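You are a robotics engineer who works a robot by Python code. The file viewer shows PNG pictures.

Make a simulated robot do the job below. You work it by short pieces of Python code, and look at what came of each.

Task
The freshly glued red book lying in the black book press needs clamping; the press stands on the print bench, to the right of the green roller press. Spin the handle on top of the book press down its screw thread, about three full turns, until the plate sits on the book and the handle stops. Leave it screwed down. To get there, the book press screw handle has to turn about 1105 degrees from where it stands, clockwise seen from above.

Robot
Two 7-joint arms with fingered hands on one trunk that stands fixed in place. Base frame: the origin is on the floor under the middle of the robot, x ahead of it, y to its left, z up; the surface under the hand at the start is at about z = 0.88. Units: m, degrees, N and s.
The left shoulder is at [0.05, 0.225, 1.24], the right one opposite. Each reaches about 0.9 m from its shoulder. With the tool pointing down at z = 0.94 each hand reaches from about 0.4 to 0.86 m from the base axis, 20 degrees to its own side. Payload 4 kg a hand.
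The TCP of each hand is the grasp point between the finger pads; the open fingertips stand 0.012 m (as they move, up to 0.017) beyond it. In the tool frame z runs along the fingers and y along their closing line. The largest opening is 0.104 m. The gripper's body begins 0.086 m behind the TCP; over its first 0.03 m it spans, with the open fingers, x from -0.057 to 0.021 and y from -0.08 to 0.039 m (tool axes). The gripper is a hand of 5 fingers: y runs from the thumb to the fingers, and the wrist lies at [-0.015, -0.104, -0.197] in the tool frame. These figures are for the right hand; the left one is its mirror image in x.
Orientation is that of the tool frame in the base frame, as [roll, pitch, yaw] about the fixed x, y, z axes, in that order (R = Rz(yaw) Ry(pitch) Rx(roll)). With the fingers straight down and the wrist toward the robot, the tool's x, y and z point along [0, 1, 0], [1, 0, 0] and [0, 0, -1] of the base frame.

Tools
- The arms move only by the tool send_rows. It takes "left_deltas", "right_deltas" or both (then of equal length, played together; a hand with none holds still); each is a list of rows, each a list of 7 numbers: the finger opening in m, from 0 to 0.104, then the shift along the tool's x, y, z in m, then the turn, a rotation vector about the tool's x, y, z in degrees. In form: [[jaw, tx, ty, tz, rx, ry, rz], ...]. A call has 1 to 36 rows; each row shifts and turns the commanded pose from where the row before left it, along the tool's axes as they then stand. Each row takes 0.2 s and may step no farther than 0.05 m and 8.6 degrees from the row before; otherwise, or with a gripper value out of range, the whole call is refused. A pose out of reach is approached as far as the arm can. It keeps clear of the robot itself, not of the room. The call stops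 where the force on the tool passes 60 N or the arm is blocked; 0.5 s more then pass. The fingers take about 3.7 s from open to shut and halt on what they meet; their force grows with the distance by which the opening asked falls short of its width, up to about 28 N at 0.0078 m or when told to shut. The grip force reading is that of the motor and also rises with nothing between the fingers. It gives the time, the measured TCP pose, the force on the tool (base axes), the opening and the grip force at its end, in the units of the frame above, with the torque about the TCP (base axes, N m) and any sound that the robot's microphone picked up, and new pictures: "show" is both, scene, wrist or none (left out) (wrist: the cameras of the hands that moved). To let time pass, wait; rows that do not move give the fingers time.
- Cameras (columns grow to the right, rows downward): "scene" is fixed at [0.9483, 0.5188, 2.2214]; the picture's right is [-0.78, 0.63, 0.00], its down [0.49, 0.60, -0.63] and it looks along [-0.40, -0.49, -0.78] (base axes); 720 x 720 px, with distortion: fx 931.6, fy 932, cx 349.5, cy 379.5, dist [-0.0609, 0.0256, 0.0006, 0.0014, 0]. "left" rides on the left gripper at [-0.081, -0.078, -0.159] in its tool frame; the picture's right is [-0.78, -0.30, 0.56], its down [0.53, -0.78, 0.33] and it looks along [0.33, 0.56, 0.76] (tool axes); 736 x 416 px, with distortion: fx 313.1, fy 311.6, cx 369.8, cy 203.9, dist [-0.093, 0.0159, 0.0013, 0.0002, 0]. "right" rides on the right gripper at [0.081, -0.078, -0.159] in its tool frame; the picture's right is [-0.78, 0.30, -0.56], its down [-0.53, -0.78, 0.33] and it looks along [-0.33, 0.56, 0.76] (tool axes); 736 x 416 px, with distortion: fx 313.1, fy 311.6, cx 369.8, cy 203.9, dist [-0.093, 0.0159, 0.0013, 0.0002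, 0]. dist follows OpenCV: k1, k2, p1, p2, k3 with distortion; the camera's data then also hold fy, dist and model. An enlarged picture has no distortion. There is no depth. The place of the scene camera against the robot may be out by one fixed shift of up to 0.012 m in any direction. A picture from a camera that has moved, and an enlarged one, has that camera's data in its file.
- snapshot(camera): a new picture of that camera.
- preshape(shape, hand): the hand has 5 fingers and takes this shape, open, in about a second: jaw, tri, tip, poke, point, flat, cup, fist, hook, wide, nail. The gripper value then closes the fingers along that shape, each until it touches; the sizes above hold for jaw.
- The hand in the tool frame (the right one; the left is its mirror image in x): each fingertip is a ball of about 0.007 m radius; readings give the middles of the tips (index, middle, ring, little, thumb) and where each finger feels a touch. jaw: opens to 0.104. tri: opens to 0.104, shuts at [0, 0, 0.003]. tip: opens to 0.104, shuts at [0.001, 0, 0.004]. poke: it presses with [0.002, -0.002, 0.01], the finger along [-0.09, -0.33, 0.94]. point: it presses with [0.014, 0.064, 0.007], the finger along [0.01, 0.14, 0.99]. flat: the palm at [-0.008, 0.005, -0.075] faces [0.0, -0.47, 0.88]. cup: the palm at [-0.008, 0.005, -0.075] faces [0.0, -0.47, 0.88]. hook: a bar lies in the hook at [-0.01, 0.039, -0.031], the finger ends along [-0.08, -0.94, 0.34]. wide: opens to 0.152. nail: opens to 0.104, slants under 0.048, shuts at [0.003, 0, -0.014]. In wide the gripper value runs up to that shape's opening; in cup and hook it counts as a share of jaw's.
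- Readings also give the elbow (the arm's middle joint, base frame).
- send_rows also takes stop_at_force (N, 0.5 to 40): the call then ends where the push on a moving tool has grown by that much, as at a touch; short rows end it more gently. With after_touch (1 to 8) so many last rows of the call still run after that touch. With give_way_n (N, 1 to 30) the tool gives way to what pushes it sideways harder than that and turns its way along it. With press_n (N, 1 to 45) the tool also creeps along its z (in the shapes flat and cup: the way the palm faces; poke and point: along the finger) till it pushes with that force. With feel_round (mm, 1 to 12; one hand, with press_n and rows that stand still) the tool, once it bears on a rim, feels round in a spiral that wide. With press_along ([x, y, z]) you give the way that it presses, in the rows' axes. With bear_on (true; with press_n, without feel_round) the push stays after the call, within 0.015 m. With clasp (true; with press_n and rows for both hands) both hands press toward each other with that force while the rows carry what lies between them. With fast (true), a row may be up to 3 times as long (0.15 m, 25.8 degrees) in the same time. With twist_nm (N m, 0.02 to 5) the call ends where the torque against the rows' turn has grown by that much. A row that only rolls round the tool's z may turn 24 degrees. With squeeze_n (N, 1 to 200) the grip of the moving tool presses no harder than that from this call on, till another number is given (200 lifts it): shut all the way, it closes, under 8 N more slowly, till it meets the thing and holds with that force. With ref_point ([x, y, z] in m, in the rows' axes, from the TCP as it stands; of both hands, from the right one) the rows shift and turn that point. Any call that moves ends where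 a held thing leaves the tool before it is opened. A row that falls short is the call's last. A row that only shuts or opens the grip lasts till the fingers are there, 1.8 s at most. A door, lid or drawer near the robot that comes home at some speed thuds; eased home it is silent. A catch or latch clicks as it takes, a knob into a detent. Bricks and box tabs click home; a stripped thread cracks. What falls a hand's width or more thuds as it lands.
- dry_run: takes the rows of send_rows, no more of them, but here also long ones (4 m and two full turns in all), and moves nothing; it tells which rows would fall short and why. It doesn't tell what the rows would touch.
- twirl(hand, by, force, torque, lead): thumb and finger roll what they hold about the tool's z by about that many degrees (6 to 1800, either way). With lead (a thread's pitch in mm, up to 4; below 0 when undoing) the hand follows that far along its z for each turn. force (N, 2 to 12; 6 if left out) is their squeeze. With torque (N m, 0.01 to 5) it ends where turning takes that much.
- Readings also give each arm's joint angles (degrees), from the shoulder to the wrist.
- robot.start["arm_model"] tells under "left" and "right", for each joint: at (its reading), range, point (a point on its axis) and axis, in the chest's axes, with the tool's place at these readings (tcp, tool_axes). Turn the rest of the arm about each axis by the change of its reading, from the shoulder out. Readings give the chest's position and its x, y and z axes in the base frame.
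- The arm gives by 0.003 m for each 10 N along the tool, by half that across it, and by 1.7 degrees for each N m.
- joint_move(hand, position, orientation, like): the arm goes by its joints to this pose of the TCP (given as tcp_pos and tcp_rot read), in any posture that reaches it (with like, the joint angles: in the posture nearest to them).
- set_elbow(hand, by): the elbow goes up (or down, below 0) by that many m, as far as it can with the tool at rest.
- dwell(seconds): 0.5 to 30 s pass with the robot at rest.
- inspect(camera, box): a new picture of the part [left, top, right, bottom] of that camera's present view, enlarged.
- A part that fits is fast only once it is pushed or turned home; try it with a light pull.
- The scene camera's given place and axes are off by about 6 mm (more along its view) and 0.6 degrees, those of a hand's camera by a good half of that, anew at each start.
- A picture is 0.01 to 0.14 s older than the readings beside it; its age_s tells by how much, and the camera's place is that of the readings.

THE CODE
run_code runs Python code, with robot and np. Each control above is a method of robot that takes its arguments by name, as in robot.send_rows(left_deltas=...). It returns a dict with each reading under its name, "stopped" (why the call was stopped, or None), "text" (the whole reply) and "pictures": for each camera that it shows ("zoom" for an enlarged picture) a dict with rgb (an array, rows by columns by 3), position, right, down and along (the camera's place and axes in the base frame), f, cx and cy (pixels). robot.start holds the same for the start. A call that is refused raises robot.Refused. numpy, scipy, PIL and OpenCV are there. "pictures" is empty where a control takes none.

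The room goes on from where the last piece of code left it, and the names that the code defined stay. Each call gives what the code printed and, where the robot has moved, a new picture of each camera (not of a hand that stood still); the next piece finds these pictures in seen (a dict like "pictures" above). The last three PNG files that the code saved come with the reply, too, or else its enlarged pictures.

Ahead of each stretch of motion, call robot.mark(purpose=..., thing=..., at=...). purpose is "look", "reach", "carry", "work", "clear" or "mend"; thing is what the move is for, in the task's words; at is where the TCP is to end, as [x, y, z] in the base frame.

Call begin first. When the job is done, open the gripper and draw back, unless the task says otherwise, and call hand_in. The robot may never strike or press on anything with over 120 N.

Request:
begin()

```text
The code runs in /workdir/runs/start0.
time_s: 0.0
left_tcp_pos: [0.3953, 0.2378, 1.4956]
left_tcp_rot: [-179.9, 0.0, 94.7]
left_force: [0.8, 0.4, 0.3]
left_ft_torque: [-0.03, -0.04, 0.01]
left_gripper_width: 0.1035
left_grip_force: 0.0
left_shape: jaw
left_fingertips: [[-0.0057, 0.0578, 0.0036], [0.0116, 0.0587, 0.0044], [0.028, 0.0603, -0.0004], [0.0428, 0.0571, -0.0191], [0.0, -0.0591, 0.0021]]
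left_joint angles: [-7.0, 139.0, 58.5, 89.3, 120.7, -94.4, 43.2]
left_elbow: [0.0933, 0.4418, 1.5108]
right_tcp_pos: [0.444, -0.1279, 1.4925]
right_tcp_rot: [180.0, -0.1, 94.7]
right_force: [-0.6, 1.0, 0.2]
right_ft_torque: [0.01, -0.04, 0.0]
right_gripper_width: 0.1035
right_grip_force: 0.1
right_shape: jaw
right_fingertips: [[0.0052, 0.0582, 0.0024], [-0.0111, 0.0592, 0.004], [-0.0279, 0.0595, 0.0002], [-0.043, 0.0567, -0.019], [0.0004, -0.0599, 0.0019]]
right_joint angles: [150.3, 31.5, -95.0, 81.6, -69.5, 97.9, -132.5]
right_elbow: [0.2066, -0.3907, 1.5064]
chest position: [-0.0006, 0.0001, 1.2409]
chest axes: [[1.0, 0.0, 0.0], [0.0, 1.0, 0.0], [0.0, 0.0, 1.0]]
at 0 s; pictures: scene, right, left
```

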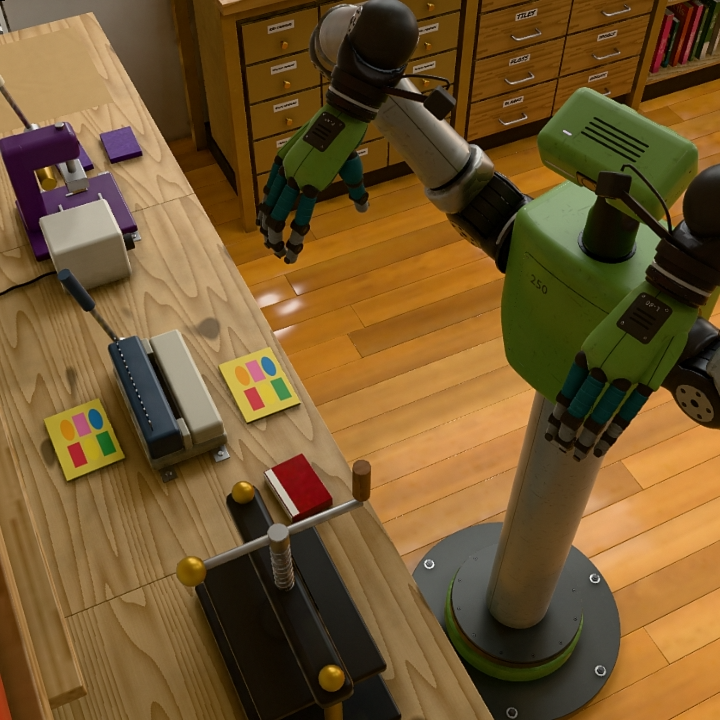

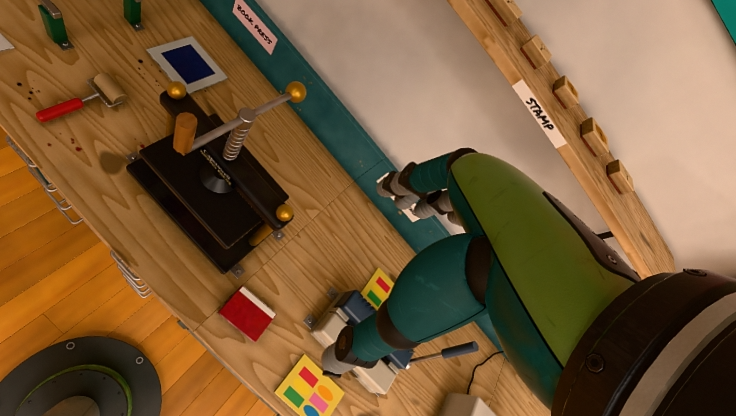

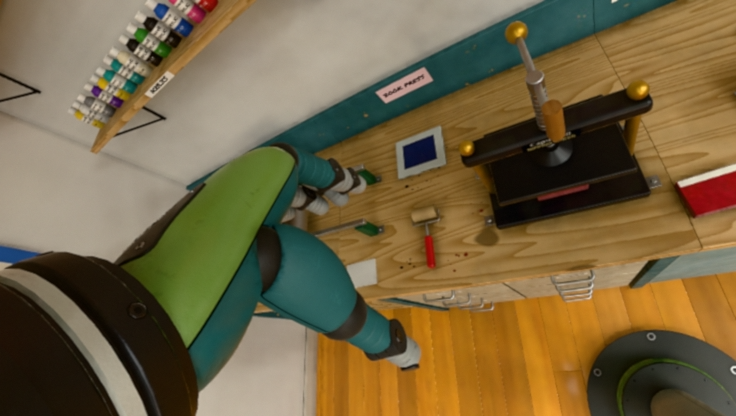

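```python
import json, cv2
from PIL import Image
S=robot.start
print(S.keys())
for k,v in S['pictures'].items():
    print(k,{a:(b if a!='rgb' else b.shape) for a,b in v.items()})
print(S['arm_model'])
z1=robot.inspect(camera='scene',box=[160,430,400,670])
z2=robot.inspect(camera='left',box=[450,10,670,230])
z3=robot.inspect(camera='right',box=[110,60,330,280])
for z in (z1,z2,z3):
    print({a:(b if a!='rgb' else b.shape) for a,b in z['pictures']['zoom'].items()})
```

```text
dict_keys(['stopped', 'text', 'time_s', 'left_tcp_pos', 'left_tcp_rot', 'left_force', 'left_ft_torque', 'left_gripper_width', 'left_grip_force', 'left_shape', 'left_fingertips', 'left_joint angles', 'left_elbow', 'right_tcp_pos', 'right_tcp_rot', 'right_force', 'right_ft_torque', 'right_gripper_width', 'right_grip_force', 'right_shape', 'right_fingertips', 'right_joint angles', 'right_elbow', 'chest position', 'chest axes', 'pictures', 'arm_model'])
scene {'position': array([0.9483, 0.5188, 2.2214]), 'right': array([-0.7756,  0.6312,  0.    ]), 'down': array([ 0.4904,  0.6026, -0.6296]), 'along': array([-0.3974, -0.4883, -0.7769]), 'f': 931.6, 'cx': 349.5, 'cy': 379.5, 'fy': 932.0, 'dist': array([-0.0609,  0.0256,  0.0006,  0.0014,  0.    ]), 'model': 'radial', 'age_s': 0.093, 'rgb': (720, 720, 3)}
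right {'position': array([ 0.3589, -0.0527,  1.652 ]), 'right': array([ 0.3583, -0.7503,  0.5556]), 'down': array([-0.73  , -0.5961, -0.3342]), 'along': array([ 0.5819, -0.2858, -0.7613]), 'f': 313.1, 'cx': 369.8, 'cy': 203.9, 'fy': 311.6, 'dist': array([-0.093 ,  0.0159,  0.0013,  0.0002,  0.    ]), 'model': 'radial', 'age_s': 0.047, 'rgb': (416, 736, 3)}
left {'position': array([0.3233, 0.1518, 1.654 ]), 'right': array([-0.2297, -0.7981, -0.557 ]), 'down': array([-0.8175,  0.4688, -0.3346]), 'along': array([ 0.5281,  0.3784, -0.7602]), 'f': 313.1, 'cx': 369.8, 'cy': 203.9, 'fy': 311.6, 'dist': array([-0.093 ,  0.0159,  0.0013,  0.0002,  0.    ]), 'model': 'radial', 'age_s': 0.047, 'rgb': (416, 736, 3)}
{'left': {'at': [-7.02, 139.04, 58.46, 89.28, 120.74, -94.43, 43.2], 'range': [[-66.0, 170.0], [-23.0, 147.0], [-147.0, 147.0], [2.0, 144.0], [-164.0, 164.0], [-115.0, 115.0], [-172.0, 172.0]], 'point': [[0.05, 0.155, 0.0], [0.05, 0.225, 0.0], [0.0597, 0.2938, 0.0787], [0.0941, 0.4415, 0.2722], [0.1579, 0.3877, 0.3398], [0.29, 0.2451, 0.452], [0.323, 0.2479, 0.4081]], 'axis': [[0.0, -1.0, 0.0], [0.9925, 0.0, -0.1222], [-0.0923, -0.6555, -0.7496], [0.804, 0.3951, -0.4445], [-0.5886, 0.6354, -0.4999], [-0.4839, -0.7722, -0.4117], [-0.6002, -0.0495, 0.7983]], 'slides': [False, False, False, False, False, False, False], 'tcp': [0.3954, 0.2387, 0.2548], 'tool_axes': [[-0.0832, 0.9965, -0.0008], [0.9965, 0.0832, 0.0005], [0.0006, -0.0007, -1.0]]}, 'right': {'at': [150.29, 31.49, -94.96, 81.62, -69.46, 97.86, -132.49], 'range': [[-66.0, 170.0], [-23.0, 147.0], [-147.0, 147.0], [2.0, 144.0], [-164.0, 164.0], [-115.0, 115.0], [-172.0, 172.0]], 'point': [[0.05, -0.155, 0.0], [0.05, -0.225, 0.0], [0.0944, -0.2799, 0.0778], [0.2046, -0.3908, 0.2674], [0.2533, -0.3229, 0.335], [0.341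, -0.1514, 0.4501], [0.374, -0.1487, 0.4062]], 'axis': [[0.0, -1.0, 0.0], [0.8686, 0.0, -0.4956], [0.4226, -0.5224, 0.7406], [-0.8429, 0.0737, 0.5329], [0.391, 0.7643, 0.5128], [-0.6419, 0.6257, -0.4432], [0.6, 0.0499, -0.7984]], 'slides': [False, False, False, False, False, False, False], 'tcp': [0.4439, -0.1278, 0.2529], 'tool_axes': [[-0.0814, 0.9967, 0.0011], [0.9967, 0.0814, 0.0003], [0.0002, 0.0011, -1.0]]}}
{'position': array([0.9483, 0.5188, 2.2214]), 'right': array([-0.7756,  0.6312,  0.    ]), 'down': array([ 0.4904,  0.6026, -0.6296]), 'along': array([-0.3974, -0.4883, -0.7769]), 'f': 2768.5, 'cx': 568.9, 'cy': -150.1, 'age_s': 0.093, 'rgb': (720, 720, 3)}
{'position': array([0.3233, 0.1518, 1.654 ]), 'right': array([-0.2297, -0.7981, -0.557 ]), 'down': array([-0.8175,  0.4688, -0.3346]), 'along': array([ 0.5281,  0.3784, -0.7602]), 'f': 524.8, 'cx': 17.0, 'cy': 368.9, 'age_s': 0.047, 'rgb': (416, 736, 3)}
{'position': array([ 0.3589, -0.0527,  1.652 ]), 'right': array([ 0.3583, -0.7503,  0.5556]), 'down': array([-0.73  , -0.5961, -0.3342]), 'along': array([ 0.5819, -0.2858, -0.7613]), 'f': 543.0, 'cx': 648.4, 'cy': 274.2, 'age_s': 0.047, 'rgb': (416, 736, 3)}
at 0 s; pictures: 002_zoom.png, 003_zoom.png, 004_zoom.png
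```

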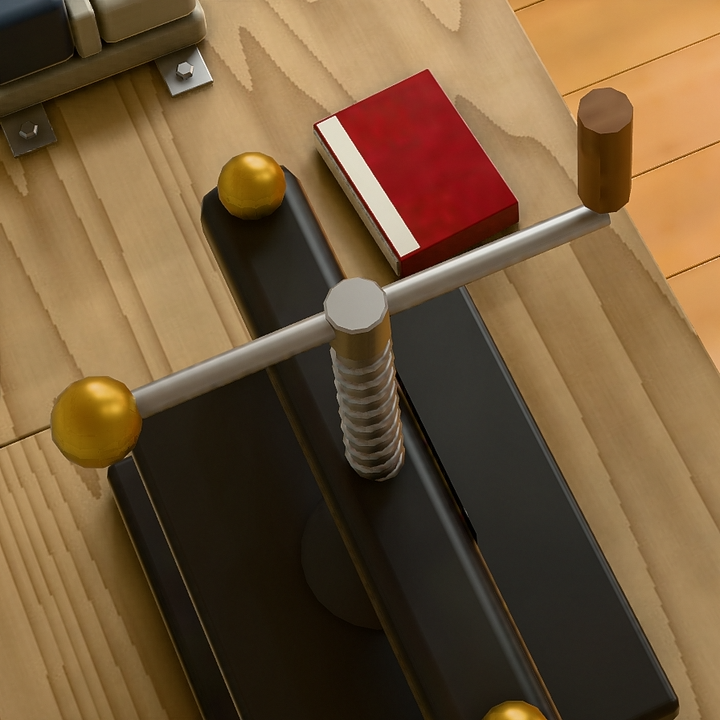

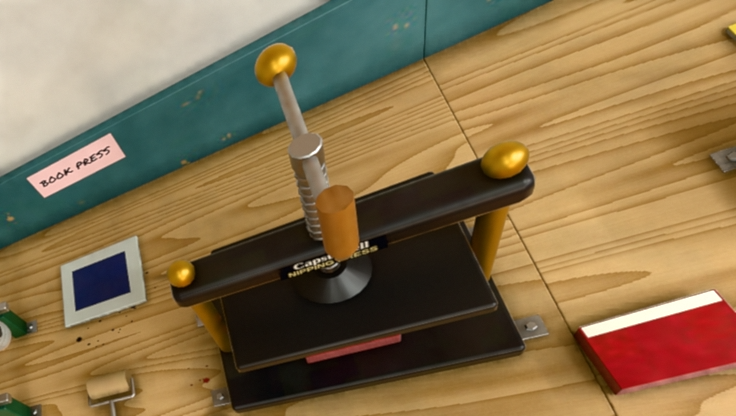

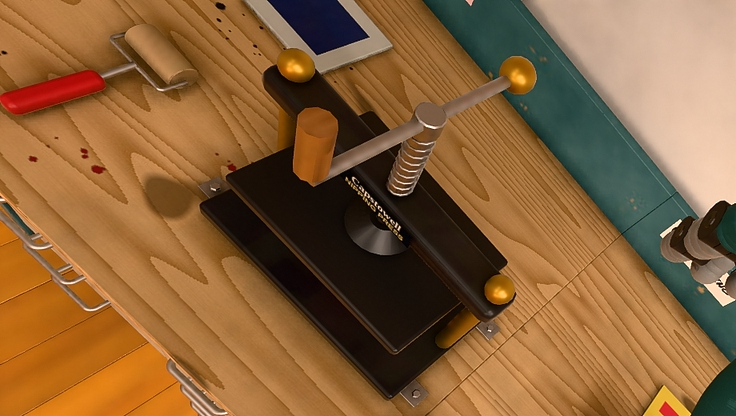

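```python
Z=[z['pictures']['zoom'] for z in (z1,z2,z3)]
def ray(p,u,v):
    if 'dist' in p and p.get('dist') is not None:
        K=np.array([[p['f'],0,p['cx']],[0,p.get('fy',p['f']),p['cy']],[0,0,1]])
        x,y=cv2.undistortPoints(np.array([[[u,v]]],float),K,np.array(p['dist']))[0,0]
    else:
        x=(u-p['cx'])/p['f'];y=(v-p['cy'])/p.get('fy',p['f'])
    d=np.array(p['along'])+x*np.array(p['right'])+y*np.array(p['down'])
    return np.array(p['position']),d/np.linalg.norm(d)
def tri(rays):
    A=np.zeros((3,3));b=np.zeros(3)
    for o,d in rays:
        M=np.eye(3)-np.outer(d,d);A+=M;b+=M@o
    X=np.linalg.solve(A,b)
    return X,[float(np.linalg.norm(np.cross(X-o,d))) for o,d in rays]
def proj(p,X):
    d=np.array(X)-p['position'];x=d@p['right']/(d@p['along']);y=d@p['down']/(d@p['along'])
    if p.get('dist') is not None:
        k1,k2,p1,p2,k3=p['dist'];r2=x*x+y*y;s=1+k1*r2+k2*r2*r2+k3*r2**3
        x,y=x*s+2*p1*x*y+p2*(r2+2*x*x),y*s+p1*(r2+2*y*y)+2*p2*x*y
    return p['cx']+p['f']*x,p['cy']+p.get('fy',p['f'])*y
np.set_printoptions(precision=4,suppress=True,linewidth=160)
pts={'knobtop':[(605,110),(335.5,198),(317,121.5)],
'hubtop':[(355,305),(305.5,145),(431,113.5)],
'ball':[(96,421),(276,64),(518,75)],
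'postR':[(251,185),(505.5,160),(499.5,290)],
}
for k,v in pts.items():
    R=[ray(p,*uv) for p,uv in zip(Z,v)]
    print(k,tri(R),tri(R[1:]),tri(R[:2])[0],tri([R[0],R[2]])[0])
R=[ray(S['pictures']['scene'],331,678),ray(Z[1],181,273.5),ray(Z[2],296,65)]
print('postL',tri(R),tri(R[1:]))
```

```text
knobtop (array([0.5527, 0.0606, 1.31  ]), [0.0036552765283038064, 0.0017666398669445903, 0.002210613796698043]) (array([0.5508, 0.0622, 1.3112]), [0.0005077320574881852, 0.0005077320574878887]) [0.5534 0.0589 1.3081] [0.5532 0.0602 1.3115]
hubtop (array([0.6615, 0.0342, 1.2415]), [0.0028640289158197007, 0.002479948347224776, 0.0018074043234392117]) (array([0.6604, 0.0355, 1.2417]), [0.001602042590948229, 0.001602042590948183]) [0.6616 0.0326 1.2391] [0.6622 0.0341 1.2438]
ball (array([0.7697, 0.0073, 1.2349]), [0.0016624084606589279, 0.002083072880536166, 0.0015136956770870605]) (array([0.7692, 0.0081, 1.2348]), [0.0016137968315577855, 0.0016137968315575524]) [0.7697 0.0061 1.233 ] [0.7702 0.0074 1.2369]
postR (array([ 0.6258, -0.1096,  1.1166]), [0.002919342592896624, 0.003052351572717667, 0.0011902211819889636]) (array([ 0.6287, -0.11  ,  1.1101]), [0.0014397551521079098, 0.001439755152108094]) [ 0.6255 -0.1108  1.1148] [ 0.6263 -0.1099  1.1197]
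postL (array([0.6955, 0.1767, 1.1205]), [0.0030602259200942497, 0.002887307030716539, 0.0011694297274882346]) (array([0.6971, 0.1789, 1.1168]), [0.0014217689886278106, 0.0014217689886277932])
at 0 s; pictures: none, as the robot has not moved
```

```python
a1=robot.inspect(camera='scene',box=[255,450,395,600])
a2=robot.inspect(camera='left',box=[480,130,660,232])
a3=robot.inspect(camera='right',box=[160,75,320,170])
A=[z['pictures']['zoom'] for z in (a1,a2,a3)]
for p in A: print(p['f'],p['cx'],p['cy'],p['rgb'].shape)
```

```text
4449.9 477.9 -336.8 (720, 720, 3)
1125.5 -400.8 300.0 (416, 736, 3)
1256.1 915.4 553.3 (416, 736, 3)
at 0 s; pictures: 005_zoom.png, 006_zoom.png, 007_zoom.png
```

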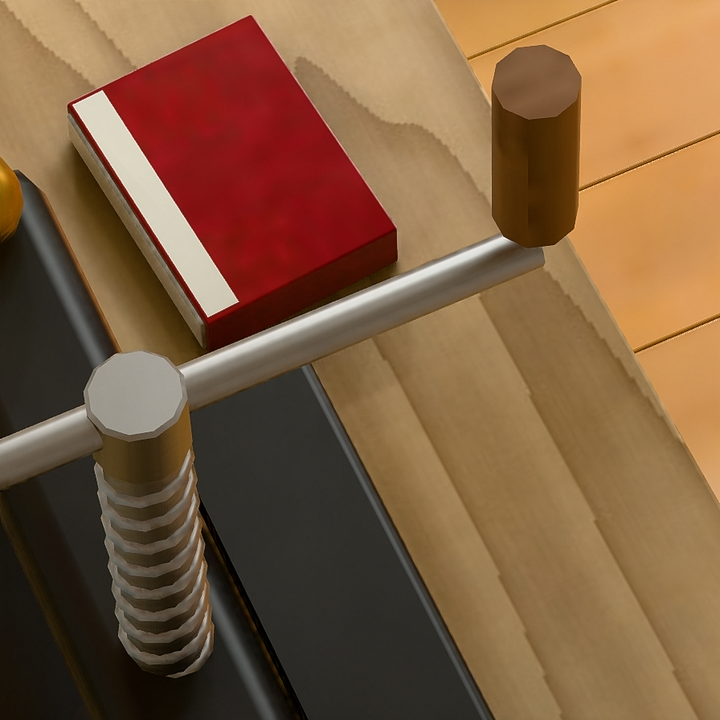

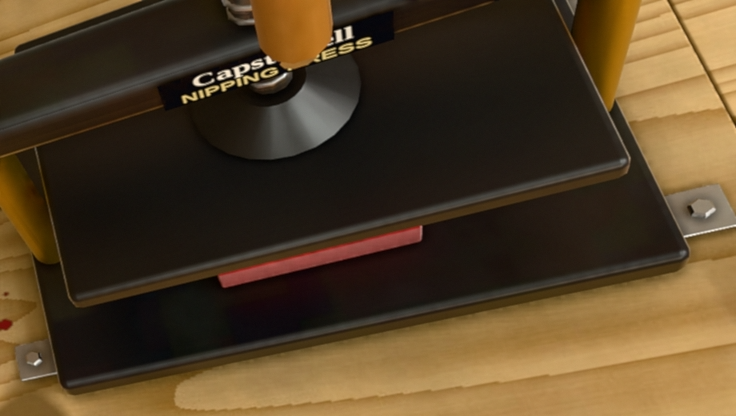

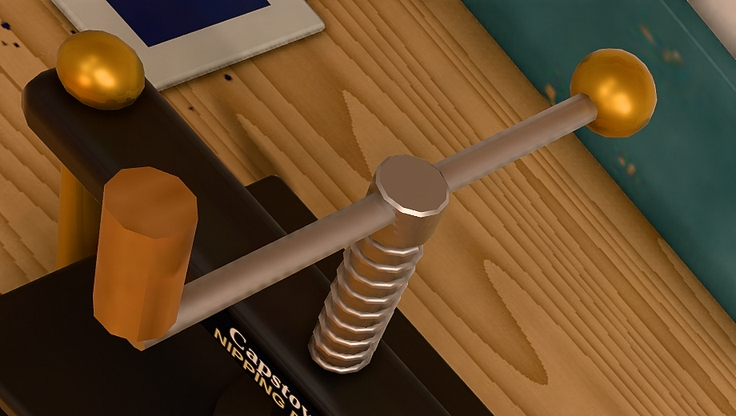

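```python
def onz(r,z): o,d=r; return o+d*(z-o[2])/d[2]
def zvert(r,xy):
    o,d=r; t=((np.array(xy)-o[:2])@d[:2])/(d[:2]@d[:2]); return o+t*d
kt=tri([ray(A[0],536.5,82),ray(Z[1],335.5,198),ray(A[2],150.5,202.5)]);print('knobtop',kt)
ht=tri([ray(A[0],135,394),ray(Z[1],305.5,145),ray(A[2],412,184)]);print('hub',ht)
print('knob dia',89/A[0]['f']*((kt[0]-A[0]['position'])@A[0]['along']))
print('knob bottom',zvert(ray(A[0],535,211),onz(ray(A[0],536.5,82),1.31)[:2]))
print('ball dia',89/Z[0]['f']*((np.array([.77,.007,1.235])-A[0]['position'])@A[0]['along']))
# thread visual pitch in scene
xy=onz(ray(A[0],135,394),1.2415)[:2]
print([zvert(ray(A[0],u,v),xy)[2] for u,v in [(146,480),(149,499),(165,620)]])
# plate / base corners
pf_R=tri([ray(A[1],627,160),ray(Z[2],395,351)]);print('plate front right top',pf_R)
pf_L=tri([ray(A[1],72,298),ray(Z[2],226,177)]);print('plate front left top',pf_L)
bf_R=tri([ray(A[1],688,252),ray(Z[2],390,396)]);print('base front right top',bf_R)
bf_L=tri([ray(A[1],64,386),ray(Z[2],200,205)]);print('base front left top',bf_L)
zb=(bf_R[0][2]+bf_L[0][2])/2
b0=onz(ray(A[1],422,241),zb);b1=onz(ray(A[1],223,288),zb);print('book bottom',b0,b1,'top>=',zvert(ray(A[1],422,227),b0[:2]))
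print('bolt',tri([ray(A[1],702,209),ray(Z[2],416,394)]))
# shelf front edge
P=S['pictures']
def plane(p,a,b):
    o,d1=ray(p,*a);_,d2=ray(p,*b);n=np.cross(d1,d2);return o,n/np.linalg.norm(n)
o,n=plane(P['right'],(450,0),(600,190))
for uv in [(85,695),(40,560),(0,445)]:
    oo,d=ray(P['scene'],*uv);print('shelf?',oo+d*((o-oo)@n)/(d@n))
h1=robot.inspect(camera='scene',box=[230,80,430,280])
h2=robot.inspect(camera='scene',box=[0,380,340,720])
```

```text
knobtop (array([0.5528, 0.0604, 1.3095]), [0.003365525029675056, 0.0016503898410654774, 0.0019056286884865622])
hub (array([0.6612, 0.034 , 1.2412]), [0.002824795719848639, 0.0021595824152051686, 0.0014858625828959209])
knob dia 0.021789386382353795
knob bottom [0.5541 0.0576 1.2508]
ball dia 0.03494748935524652
[np.float64(1.1972707530254294), np.float64(1.187087407007802), np.float64(1.1190301811726997)]
plate front right top (array([ 0.5472, -0.065 ,  1.0029]), [0.0009992967641263555, 0.0009992967641264394])
plate front left top (array([0.608 , 0.1796, 1.001 ]), [5.594841173073117e-05, 5.594841173077866e-05])
base front right top (array([ 0.5302, -0.0967,  0.8818]), [0.0020066889236668205, 0.0020066889236668877])
base front left top (array([0.6075, 0.2166, 0.8775]), [0.0007121096693292331, 0.000712109669329273])
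book bottom [ 0.5947 -0.0028  0.8796] [0.621  0.1017 0.8796] top>= [ 0.5947 -0.0029  0.9015]
bolt (array([ 0.5563, -0.1246,  0.8531]), [0.0017742846712532467, 0.0017742846712532699])
shelf? [0.9434 0.1686 1.4715]
shelf? [0.9141 0.0368 1.4765]
shelf? [ 0.8863 -0.0985  1.4809]
at 0 s; pictures: 008_zoom.png, 009_zoom.png
```

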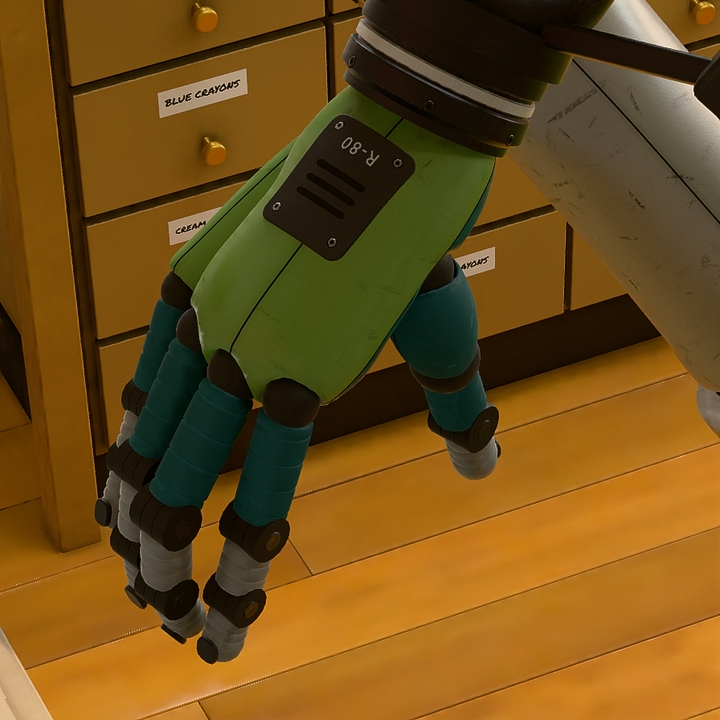

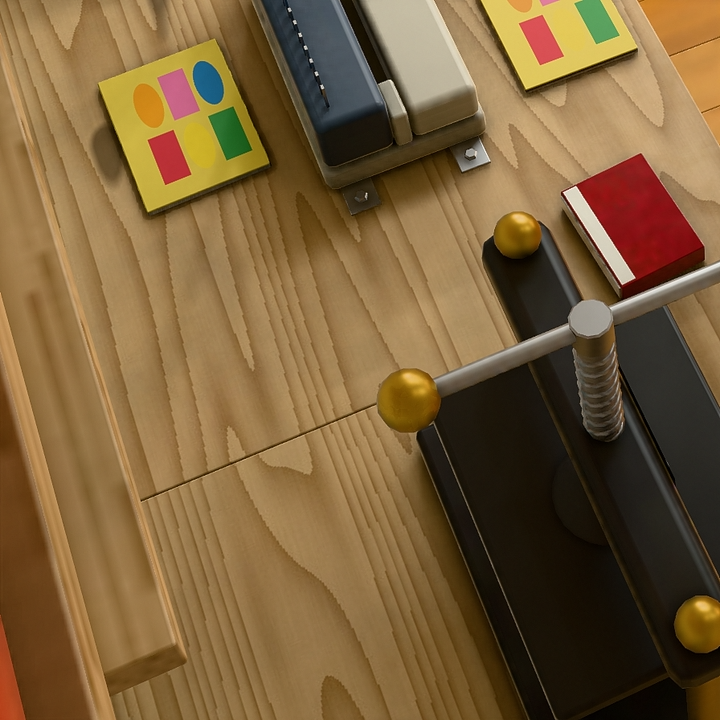

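```python
from scipy.spatial.transform import Rotation as Rot, Slerp
def Rof(rpy): return Rot.from_euler('xyz',rpy,degrees=True).as_matrix()
def Rtool(psi,a):
    a=np.radians(a)
    R0=np.array([[0,1,0],[np.cos(a),0,np.sin(a)],[np.sin(a),0,-np.cos(a)]]).T
    return Rot.from_euler('z',psi,degrees=True).as_matrix()@R0
def mkrows(p,R,poses):
    rows=[]
    for (j,q,Q) in poses:
        rows.append([float(j)]+[float(x) for x in R.T@(q-p)]+[float(x) for x in Rot.from_matrix(R.T@Q).as_rotvec(degrees=True)])
        p,R=q,Q
    return rows
C=np.array([0.6607,0.035]);K=np.array([0.5517,0.0615]);rad=np.linalg.norm(K-C);th0=np.arctan2(*(K-C)[::-1]);print(rad,np.degrees(th0))
for hand,psis in (('right',(5,20)),('left',(0,-15))):
  p0=np.array(S[hand+'_tcp_pos']);R0=Rof(S[hand+'_tcp_rot'])
  for psi in psis:
    for a in (12,20,28):
        Q=Rtool(psi,a)
        poses=[(0.07,np.r_[K,1.35],Q),(0.07,np.r_[K,1.283],Q)]
        for i in range(1,25):
            t=th0-np.radians(30*i)
            poses.append((0.07,np.r_[C+rad*np.array([np.cos(t),np.sin(t)]),1.283-0.025*i/12],Q))
        r=robot.dry_run(**{hand+'_deltas':mkrows(p0,R0,poses)})
        print(hand,psi,a,r['text'][:600])
```

```text
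0.11217508636056403 166.3353996194431
right 5 12 every row is in reach
right fingertips at the last pose, as now bent (base frame): [[0.609, 0.072, 1.242], [0.611, 0.056, 1.242], [0.612, 0.039, 1.246], [0.607, 0.023, 1.264], [0.495, 0.056, 1.219]]
right 5 20 every row is in reach
right fingertips at the last pose, as now bent (base frame): [[0.607, 0.072, 1.25], [0.609, 0.055, 1.25], [0.609, 0.038, 1.253], [0.602, 0.023, 1.271], [0.497, 0.057, 1.211]]
right 5 28 every row is in reach
right fingertips at the last pose, as now bent (base frame): [[0.604, 0.072, 1.258], [0.607, 0.055, 1.258], [0.606, 0.038, 1.261], [0.597, 0.022, 1.277], [0.501, 0.057, 1.204]]
right 20 12 every row is in reach
right fingertips at the last pose, as now bent (base frame): [[0.604, 0.087, 1.242], [0.611, 0.071, 1.241], [0.616, 0.055, 1.245], [0.615, 0.039, 1.264], [0.498, 0.042, 1.219]]
right 20 20 every row is in reach
right fingertips at the last pose, as now bent (base frame): [[0.602, 0.086, 1.25], [0.609, 0.07, 1.25], [0.613, 0.054, 1.253], [0.611, 0.037, 1.271], [0.5, 0.043, 1.211]]
right 20 28 every row is in reach
right fingertips at the last pose, as now bent (base frame): [[0.599, 0.085, 1.258], [0.606, 0.07, 1.257], [0.61, 0.053, 1.261], [0.605, 0.035, 1.277], [0.504, 0.044, 1.204]]
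left 0 12 left hand would fall short: row 1, 2, 5, 6, 7, 8, 9, 10, 11, 12, 13, 14, 18, 19, 20, 21, 22, 23, 24, 25, 26 (row 1: joint 2 at its end (1 is at the shoulder); short by 0.047 m and 2.0 degrees; another posture of the arm reaches the last pose)
left fingertips at the last pose, as now bent (base frame): [[0.61, 0.057, 1.242], [0.611, 0.074, 1.241], [0.611, 0.091, 1.246], [0.604, 0.106, 1.263], [0.495, 0.062, 1.219]]
left 0 20 left hand would fall short: row 1, 2, 6, 7, 8, 9, 10, 11, 12, 13, 14, 18, 19, 20, 21, 22, 23, 24, 25, 26 (row 1: joint 2 at its end (1 is at the shoulder); short by 0.024 m and 2.0 degrees; another posture of the arm reaches the last pose)
left fingertips at the last pose, as now bent (base frame): [[0.608, 0.057, 1.25], [0.61, 0.074, 1.249], [0.609, 0.091, 1.253], [0.6, 0.106, 1.27], [0.498, 0.062, 1.211]]
left 0 28 left hand would fall short: row 1, 6, 7, 8, 9, 10, 11, 12, 13, 14, 18, 19, 20, 21, 22, 23, 24, 25, 26 (row 1: joint 2 at its end (1 is at the shoulder); short by 0.007 m and 1.0 degrees; another posture of the arm reaches the last pose)
left fingertips at the last pose, as now bent (base frame): [[0.605, 0.057, 1.257], [0.607, 0.074, 1.257], [0.606, 0.091, 1.261], [0.594, 0.106, 1.276], [0.502, 0.062, 1.203]]
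left -15 12 left hand would fall short: row 6, 7, 8, 9, 10, 11, 12, 13, 14, 18, 19, 20, 21, 22, 23, 24, 25 (row 6: joint 1, 2 at its end (1 is at the shoulder); short by 0.041 m and 0.0 degrees; another posture of the arm reaches the last pose)
left fingertips at the last pose, as now bent (base frame): [[0.607, 0.042, 1.242], [0.612, 0.058, 1.241], [0.617, 0.074, 1.245], [0.614, 0.091, 1.263], [0.498, 0.077, 1.218]]
left -15 20 left hand would fall short: row 6, 7, 8, 9, 10, 11, 12, 13, 18, 19, 20, 21, 22, 23, 24, 25 (row 6: joint 1, 2 at its end (1 is at the shoulder); short by 0.016 m and 0.0 degrees; another posture of the arm reaches the last pose)
left fingertips at the last pose, as now bent (base frame): [[0.605, 0.042, 1.25], [0.61, 0.059, 1.249], [0.614, 0.075, 1.253], [0.609, 0.092, 1.27], [0.5, 0.077, 1.21]]
left -15 28 left hand would fall short: row 7, 8, 9, 10, 11, 12, 13, 19, 20, 21, 22, 23, 24, 25 (row 7: joint 1, 2 at its end (1 is at the shoulder); short by 0.053 m and 0.0 degrees; another posture of the arm reaches the last pose)
left fingertips at the last pose, as now bent (base frame): [[0.602, 0.043, 1.257], [0.607, 0.059, 1.256], [0.611, 0.076, 1.26], [0.603, 0.094, 1.276], [0.503, 0.076, 1.203]]
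at 0 s; pictures: scene
```

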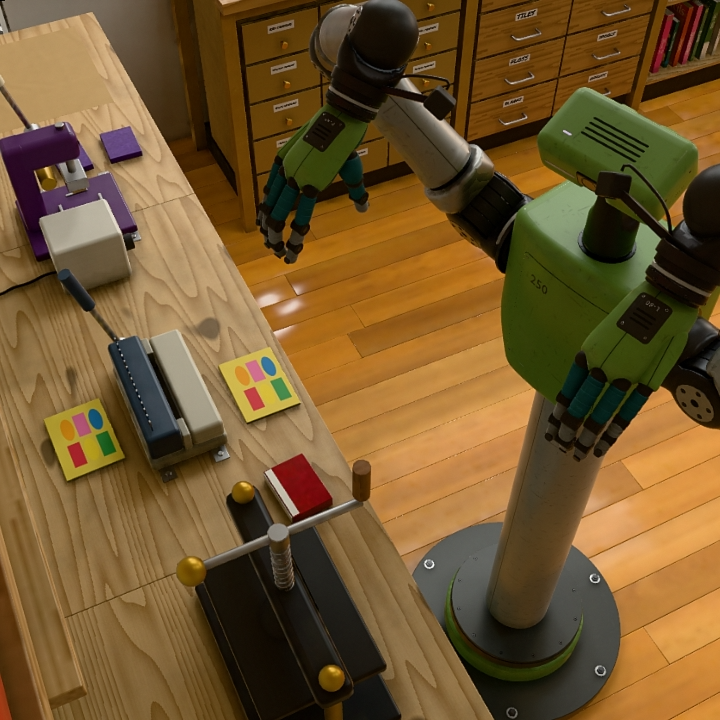

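```python
Q=Rtool(18,18)
p0=np.array(S['right_tcp_pos']);R0=Rof(S['right_tcp_rot'])
pg=np.r_[K,1.285]+0.0025*Q[:,0]
pa=pg+np.array([0,0,0.05])
c1=p0+(pa-p0)*np.array([0.4,0.35,0.3]);c2=pa+np.array([0,0,0.05])
sl=Slerp([0,1],Rot.from_matrix([R0,Q]))
N=13;poses=[]
for i in range(1,N+1):
    u=i/N;s=u*u*(3-2*u)
    q=(1-s)**3*p0+3*(1-s)**2*s*c1+3*(1-s)*s*s*c2+s**3*pa
    poses.append((0.104-(0.104-0.056)*u,q,sl(s).as_matrix()))
rows=mkrows(p0,R0,poses)
print(robot.dry_run(right_deltas=rows)['text'])
robot.mark(purpose='reach',thing='book press screw handle',at=pg.tolist())
r=robot.send_rows(right_deltas=rows,show='both');print(r['text'])
pc=pa.copy();Rc=Q.copy()
for cam in ('scene','right'):
    print(cam,proj(r['pictures'][cam],np.r_[K,1.31]),proj(r['pictures'][cam],np.r_[C,1.2415]))
```

```text
every row is in reach
right fingertips at the last pose, as now bent (base frame): [[0.603, 0.087, 1.35], [0.609, 0.071, 1.35], [0.613, 0.055, 1.354], [0.61, 0.038, 1.371], [0.498, 0.047, 1.315]]
time_s: 3.1
left_tcp_pos: [0.3954, 0.2377, 1.4956]
left_tcp_rot: [-179.9, 0.0, 94.7]
left_force: [-0.4, 1.3, -1.3]
left_ft_torque: [0.02, 0.0, 0.0]
left_gripper_width: 0.1035
left_grip_force: 0.3
left_shape: jaw
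left_fingertips: [[-0.0057, 0.0578, 0.0036], [0.0116, 0.0587, 0.0044], [0.028, 0.0603, -0.0004], [0.0428, 0.0571, -0.0191], [0.0, -0.0591, 0.0021]]
left_joint angles: [-7.0, 139.0, 58.5, 89.3, 120.7, -94.4, 43.2]
left_elbow: [0.0933, 0.4418, 1.5108]
right_tcp_pos: [0.5499, 0.0641, 1.3358]
right_tcp_rot: [162.3, 0.1, 107.7]
right_force: [-0.3, 0.4, -0.3]
right_ft_torque: [0.02, 0.01, 0.0]
right_gripper_width: 0.0557
right_grip_force: 0.1
right_shape: jaw
right_fingertips: [[0.0067, 0.0343, 0.0043], [-0.0121, 0.035, 0.0038], [-0.0273, 0.0364, -0.0002], [-0.0431, 0.0374, -0.0109], [0.0002, -0.0353, 0.0026]]
right_joint angles: [134.9, 17.4, -101.7, 95.1, -96.7, 62.6, -111.8]
right_elbow: [0.2946, -0.3113, 1.4753]
right joints allow a turn about the tool's z of: [110.0, -40.0]
chest position: [-0.0006, 0.0001, 1.2409]
chest axes: [[1.0, 0.0, 0.0], [0.0, 1.0, 0.0], [0.0, 0.0, 1.0]]
scene (np.float64(365.7215087695687), np.float64(468.2686777300594)) (np.float64(280.7102739624114), np.float64(533.7609778494993))
right (np.float64(346.5341427353205), np.float64(278.5158427517003)) (np.float64(367.9659106766827), np.float64(257.0682027909878))
at 3 s; pictures: scene, right
```

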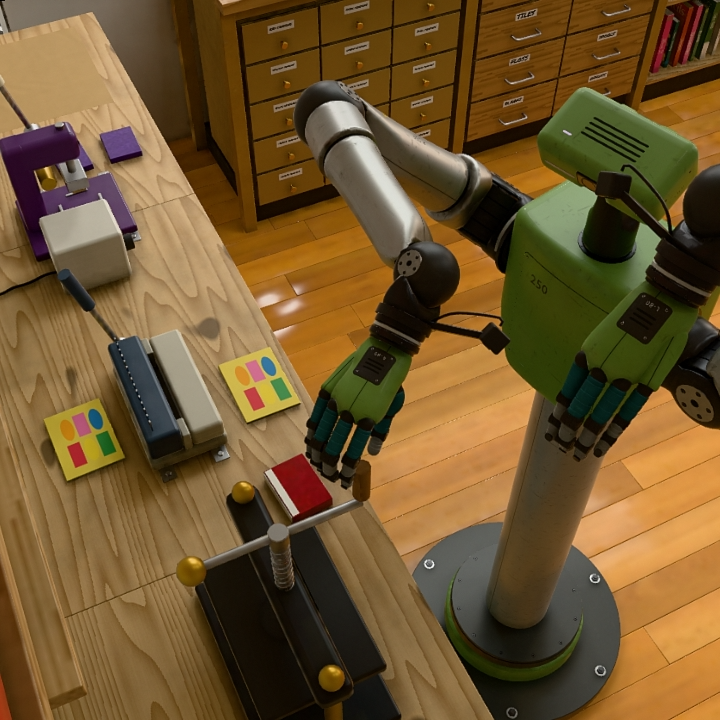

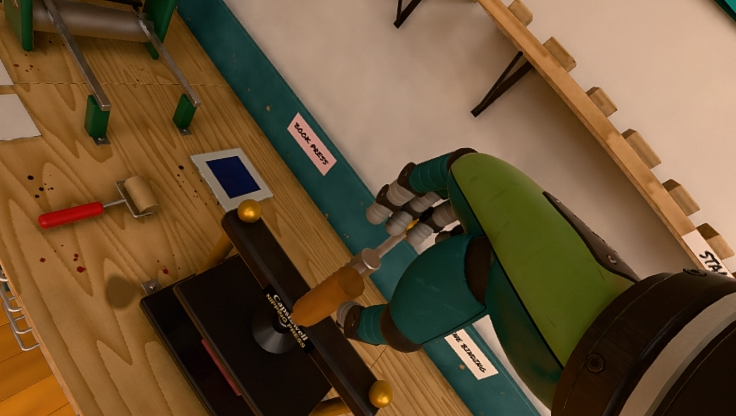

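```python
def tips(r):
    p=np.array(r['right_tcp_pos']);R=Rof(r['right_tcp_rot'])
    return [p+R@np.array(t) for t in r['right_fingertips']]
def annot(p,pts,name):
    im=p['rgb'].copy()
    for X in pts:
        u,v=proj(p,X);cv2.drawMarker(im,(int(round(u)),int(round(v))),(0,255,255),cv2.MARKER_CROSS,9,1)
    Image.fromarray(im).save(name)
B=[robot.inspect(camera='scene',box=[255,410,405,560])['pictures']['zoom'],
robot.inspect(camera='left',box=[470,50,650,152])['pictures']['zoom'],
robot.inspect(camera='right',box=[230,190,495,340])['pictures']['zoom']]
for i,p in enumerate(B):
    X=tips(r)+[np.r_[K,1.31],np.r_[C,1.2415]]
    annot(p,X,f'b{i}.png');print([np.round(proj(p,x),1) for x in X],p['f'])
```

```text
[array([492.3, 320.6]), array([424.1, 283.6]), array([369.9, 244.4]), array([319. , 181.9]), array([616.9, 160.1]), array([531.4, 278.8]), array([123.8, 593.3])] 4457.5
[array([191.4, 159.4]), array([237.5, 110.3]), array([274.9,  61.7]), array([320.1,  -3.7]), array([398.9, 274.8]), array([314.3, 241.2]), array([249.9, 128. ])] 1101.0
[array([391.3,  61.4]), array([449.1,  96.5]), array([503. , 117.4]), array([575., 134.]), array([321.6, 340.3]), array([326.4, 239.2]), array([383.9, 181. ])] 835.6
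at 3 s; pictures: b0.png, b1.png, b2.png
```

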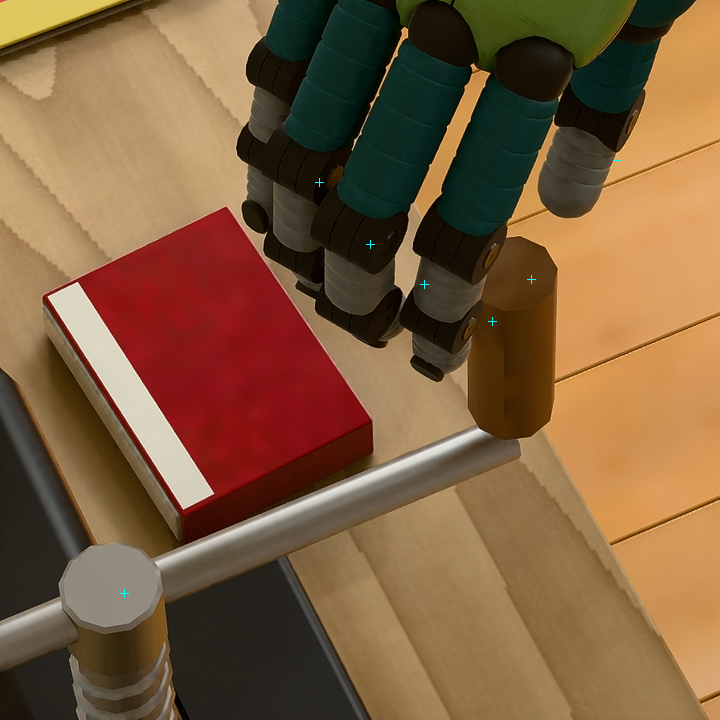

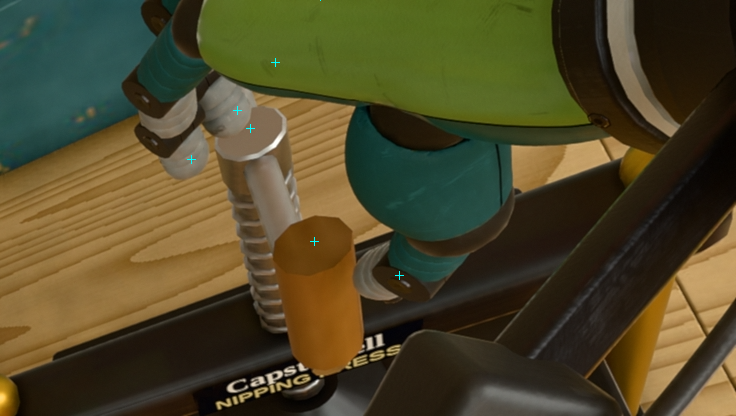

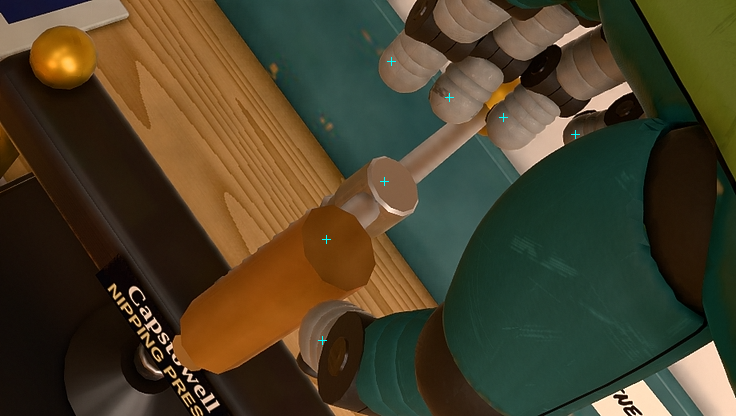

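```python
from scipy.optimize import least_squares
T=tips(r)
def adj(p,e):
    M=np.c_[p['right'],p['down'],p['along']];M2=M@Rot.from_rotvec(e[3:]).as_matrix()
    q=dict(p);q['position']=p['position']+M@e[:3];q['right'],q['down'],q['along']=M2.T;return q
obs=[(0,A[0],'k',(536.5,82),2),(0,A[0],'h',(135,394),2),(0,Z[0],'b',(96,421),2),(0,Z[0],'pr',(251,185),2),(0,P['scene'],'pl',(331,678),1),
(0,B[0],0,(443,350),5),(0,B[0],4,(569,188),5),
(1,B[1],'k',(314.5,245),1.5),(1,B[1],'h',(251,134),1.5),(1,Z[1],'b',(276,64),1),(1,Z[1],'pr',(505.5,160),1),(1,Z[1],'pl',(181,273.5),1),(1,B[1],0,(183,160),4),(1,B[1],4,(376,272),8),
(2,A[2],'k',(150.5,202.5),1.5),(2,A[2],'h',(412,184),1.5),(2,A[2],'b',(613,93),1.5),(2,A[2],'pl',(101,70),1.5),(2,Z[2],'pr',(499.5,290),1),
(2,B[2],'k',(339,247),2),(2,B[2],'h',(392,184),2),(2,B[2],'pl',(63,57),2),(2,B[2],0,(405,66),5),(2,B[2],1,(456,99),5),(2,B[2],2,(511,123),5)]
names=['k','h','b','pr','pl']
x0=np.r_[np.zeros(18),[.552,.061,1.31],[.661,.035,1.2415],[.77,.007,1.235],[.626,-.11,1.117],[.696,.177,1.119]]
def res(x):
    e=x[:18].reshape(3,6);X=dict(zip(names,x[18:].reshape(-1,3)));o=[]
    for c,p,n,uv,s in obs:
        o+=list((np.array(proj(adj(p,e[c]),X[n] if isinstance(n,str) else T[n]))-uv)/s)
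    for c,(sp,sr) in enumerate([(0.006,0.6),(0.003,0.3),(0.003,0.3)]):
        o+=list(e[c,:3]/sp)+list(e[c,3:]/np.radians(sr))
    o+=list(((X['pr']+X['pl'])/2-X['h'])[:2]/0.001)+[(X['pr'][2]-X['pl'][2])/0.001]
    return np.array(o)
sol=least_squares(res,x0,x_scale=0.001);E=sol.x[:18].reshape(3,6);X=dict(zip(names,sol.x[18:].reshape(-1,3)))
print(E,X,np.round(sol.fun,1),np.linalg.norm((X['k']-X['h'])[:2]),np.linalg.norm((X['b']-X['h'])[:2]))
```

```text
[[ 0.0051 -0.0047  0.0042  0.0013  0.0057 -0.0001]
 [ 0.0008  0.0007 -0.0026 -0.0025  0.0025 -0.0037]
 [-0.0013 -0.0016 -0.0012 -0.0051 -0.0063 -0.0047]] {'k': array([0.5438, 0.062 , 1.3174]), 'h': array([0.6504, 0.0363, 1.2493]), 'b': array([0.7574, 0.01  , 1.2423]), 'pr': array([ 0.6153, -0.1042,  1.1286]), 'pl': array([0.6847, 0.1764, 1.1282])} [-0.3 -0.   0.4  0.1  0.1 -0.4 -0.4  0.8 -0.6 -0.5  0.4 -0.2  0.5 -0.3  0.   0.1 -0.3 -0.6 -0.6  0.7  0.5 -0.2 -0.1  0.   0.1 -0.   1.5  0.4 -0.2  0.  -0.1
  0.5  0.6  0.1 -0.3  0.1 -0.7  0.   0.1 -0.1  0.2  0.2  0.2 -0.6 -0.7 -0.5  0.5 -0.1  0.2 -0.7  0.9 -0.8  0.7  0.1  0.5 -0.   0.3  0.2 -0.9 -0.5  0.5 -0.7
 -0.4 -0.5 -0.4 -1.  -1.2 -0.9 -0.4 -0.2  0.5] 0.10960090081022333 0.11015695887372895
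at 3 s; pictures: none, as the robot has not moved
```

```python
K=X['k'][:2].copy();C=X['h'][:2].copy();zk0=X['k'][2];zh0=X['h'][2]
pg=np.r_[K,1.292]+0.0025*Q[:,0]
poses=[]
for s,h,j in [(0.12,0.4,0.056),(0.38,0.85,0.052),(0.68,1,0.048),(0.9,1,0.044),(1,1,0.040)]:
    poses.append((j,pc+(pg-pc)*np.array([h,h,s]),Q))
poses+=[(0.0,pg,Q)]*3
robot.mark(purpose='reach',thing='book press screw handle',at=pg.tolist())
r=robot.send_rows(right_deltas=mkrows(pc,Rc,poses),squeeze_n=16,show='none');pc=pg.copy()
def rep(r):
    print('\n'.join(l for l in r['text'].split('\n') if not l.startswith(('left','chest'))))
rep(r)
def look(r,boxes=None):
    p=np.array(r['right_tcp_pos']);out=[]
    for i,(cam,box) in enumerate([('scene',[160,410,400,650]),('left',[440,40,680,176]),('right',[250,165,515,315])]):
        out.append(adj(robot.inspect(camera=cam,box=box)['pictures']['zoom'],E[i]))
    return out
B=look(r)
```

```text
time_s: 6.5
right_tcp_pos: [0.5431, 0.0655, 1.2924]
right_tcp_rot: [162.3, 0.0, 108.2]
right_force: [1.0, 2.4, -0.6]
right_mean force: [0.63, 1.9, 0.19]
right_ft_torque: [0.0, 0.03, 0.04]
right_gripper_width: 0.0153
right_grip_force: 16.4
right_shape: jaw
right_fingertips: [[0.0076, 0.0126, 0.0047], [-0.0108, 0.0143, 0.0036], [-0.0273, 0.0062, 0.0004], [-0.0424, 0.0085, -0.0119], [0.001, -0.0161, 0.0023]]
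right_touch: [[0.0045, 0.0086, 0.003], [-0.009, 0.0102, 0.0029], -, -, [-0.0007, -0.0115, 0.0032]]
right_joint angles: [132.7, 18.2, -103.7, 101.2, -102.3, 60.9, -105.3]
right_elbow: [0.2997, -0.3146, 1.4672]
right joints allow a turn about the tool's z of: [120.0, -40.0]
at 7 s; pictures: scene, right, 030_zoom.png, 031_zoom.png, 032_zoom.png
```

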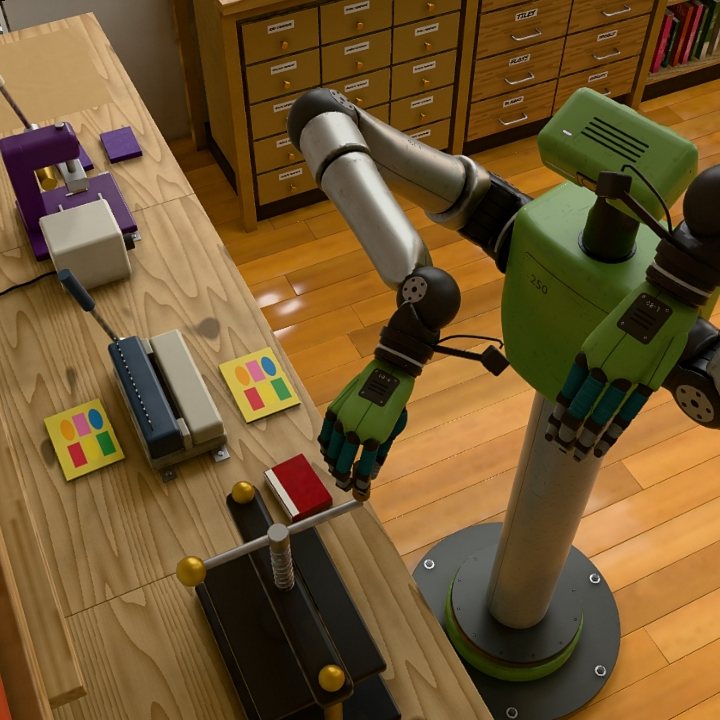

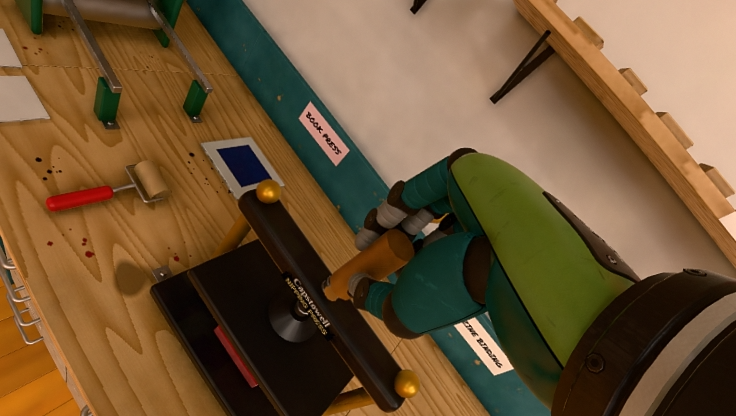

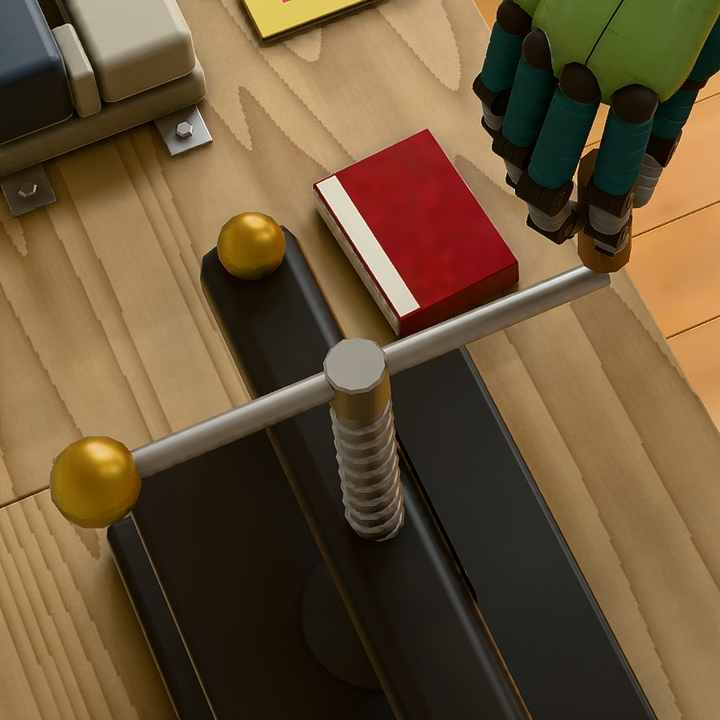

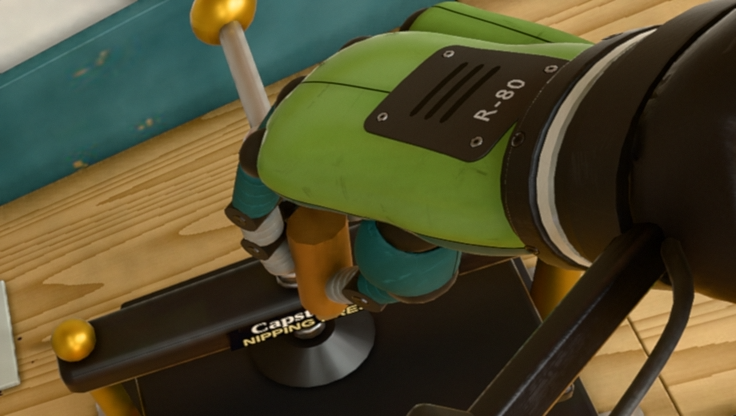

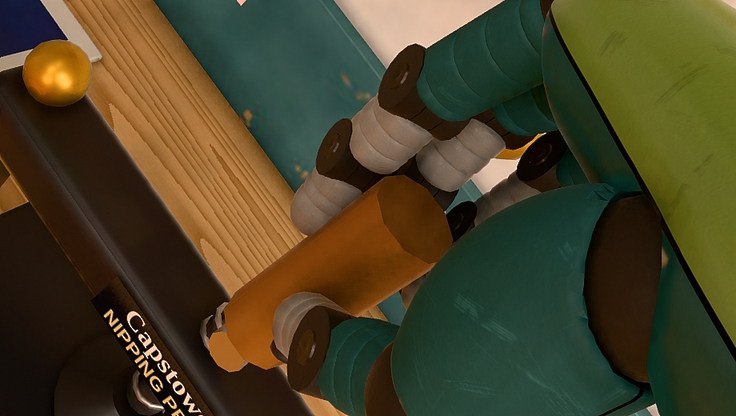

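```python
rad=0.110;th0=np.arctan2(*(K-C)[::-1])
off=pg[:2]-(C+rad*np.array([np.cos(th0),np.sin(th0)]))
Ct=C+off;z0=pg[2];pitch=0.025;phi=0.0
def cp(ph,Ct_=None,pitch_=None):
    t=th0-np.radians(ph);c=Ct if Ct_ is None else Ct_
    return np.r_[c+rad*np.array([np.cos(t),np.sin(t)]),z0-(pitch if pitch_ is None else pitch_)*ph/360]
def crank(steps,**kw):
    global phi,pc
    ph=phi+np.cumsum(steps);d=pc-cp(phi);n=len(ph)
    poses=[(0.0,cp(a)+d*max(0,1-(i+1)/min(n,8)),Q) for i,a in enumerate(ph)]
    rows=mkrows(pc,Q,poses)
    t=robot.dry_run(right_deltas=rows)['text']
    assert t.startswith('every row'),t
    robot.mark(purpose='work',thing='book press screw handle',at=poses[-1][1].tolist())
    r=robot.send_rows(right_deltas=rows,**kw)
    phi=float(ph[-1]);pc=poses[-1][1].copy();print('stopped',r['stopped'],'phi',phi,'cmd',pc);rep(r);return r
r=crank([3,6,9,10,10,10,10,10,10,10,10,10,8,4])
B=[adj(robot.inspect(camera=c,box=b)['pictures']['zoom'],E[i]) for i,(c,b) in enumerate([('scene',[160,410,400,650]),('left',[420,30,680,177]),('right',[250,165,515,315])])]
for i,p in enumerate(B):
    t=th0-np.radians(phi);dz=pitch*phi/360;u=np.array([np.cos(t),np.sin(t)])
    Xs=[np.r_[C,zh0-dz],np.r_[C-rad*u,X['b'][2]-dz],np.r_[C+rad*u,zk0-dz]]
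    annot(p,Xs,f'b{i}.png');print([np.round(proj(p,x),1) for x in Xs])
```

```text
stopped None phi 120.0 cmd [0.7258 0.1182 1.2837]
time_s: 9.7
right_tcp_pos: [0.7276, 0.1237, 1.2812]
right_tcp_rot: [161.9, 0.1, 108.3]
right_force: [8.7, 12.3, -0.1]
right_ft_torque: [-0.03, -0.05, -0.02]
right_gripper_width: 0.003
right_grip_force: 15.6
right_shape: jaw
right_fingertips: [[0.0053, 0.0069, 0.0052], [-0.0106, 0.0111, 0.0046], [-0.0273, 0.001, 0.0011], [-0.0432, 0.0038, -0.0126], [0.0096, -0.002, -0.0012]]
right_touch: [[0.0035, 0.0028, 0.0024], [-0.0109, 0.0066, 0.0041], -, -, [0.0052, -0.0024, -0.0032]]
right_joint angles: [113.6, -2.1, -96.7, 50.9, -102.2, 55.1, -136.1]
right_elbow: [0.3709, -0.1902, 1.3788]
right joints allow a turn about the tool's z of: [40.0, -20.0]
[array([356.9, 375.2]), array([389.2, 157.1]), array([308.7, 551. ])]
[array([301.5, 165.8]), array([544.1, 168.1]), array([88.7, 98. ])]
[array([380.4, 924. ]), array([ 597.1, 2063.2]), array([438.6, 239. ])]
at 10 s; pictures: scene, right, b0.png, b1.png, b2.png
```

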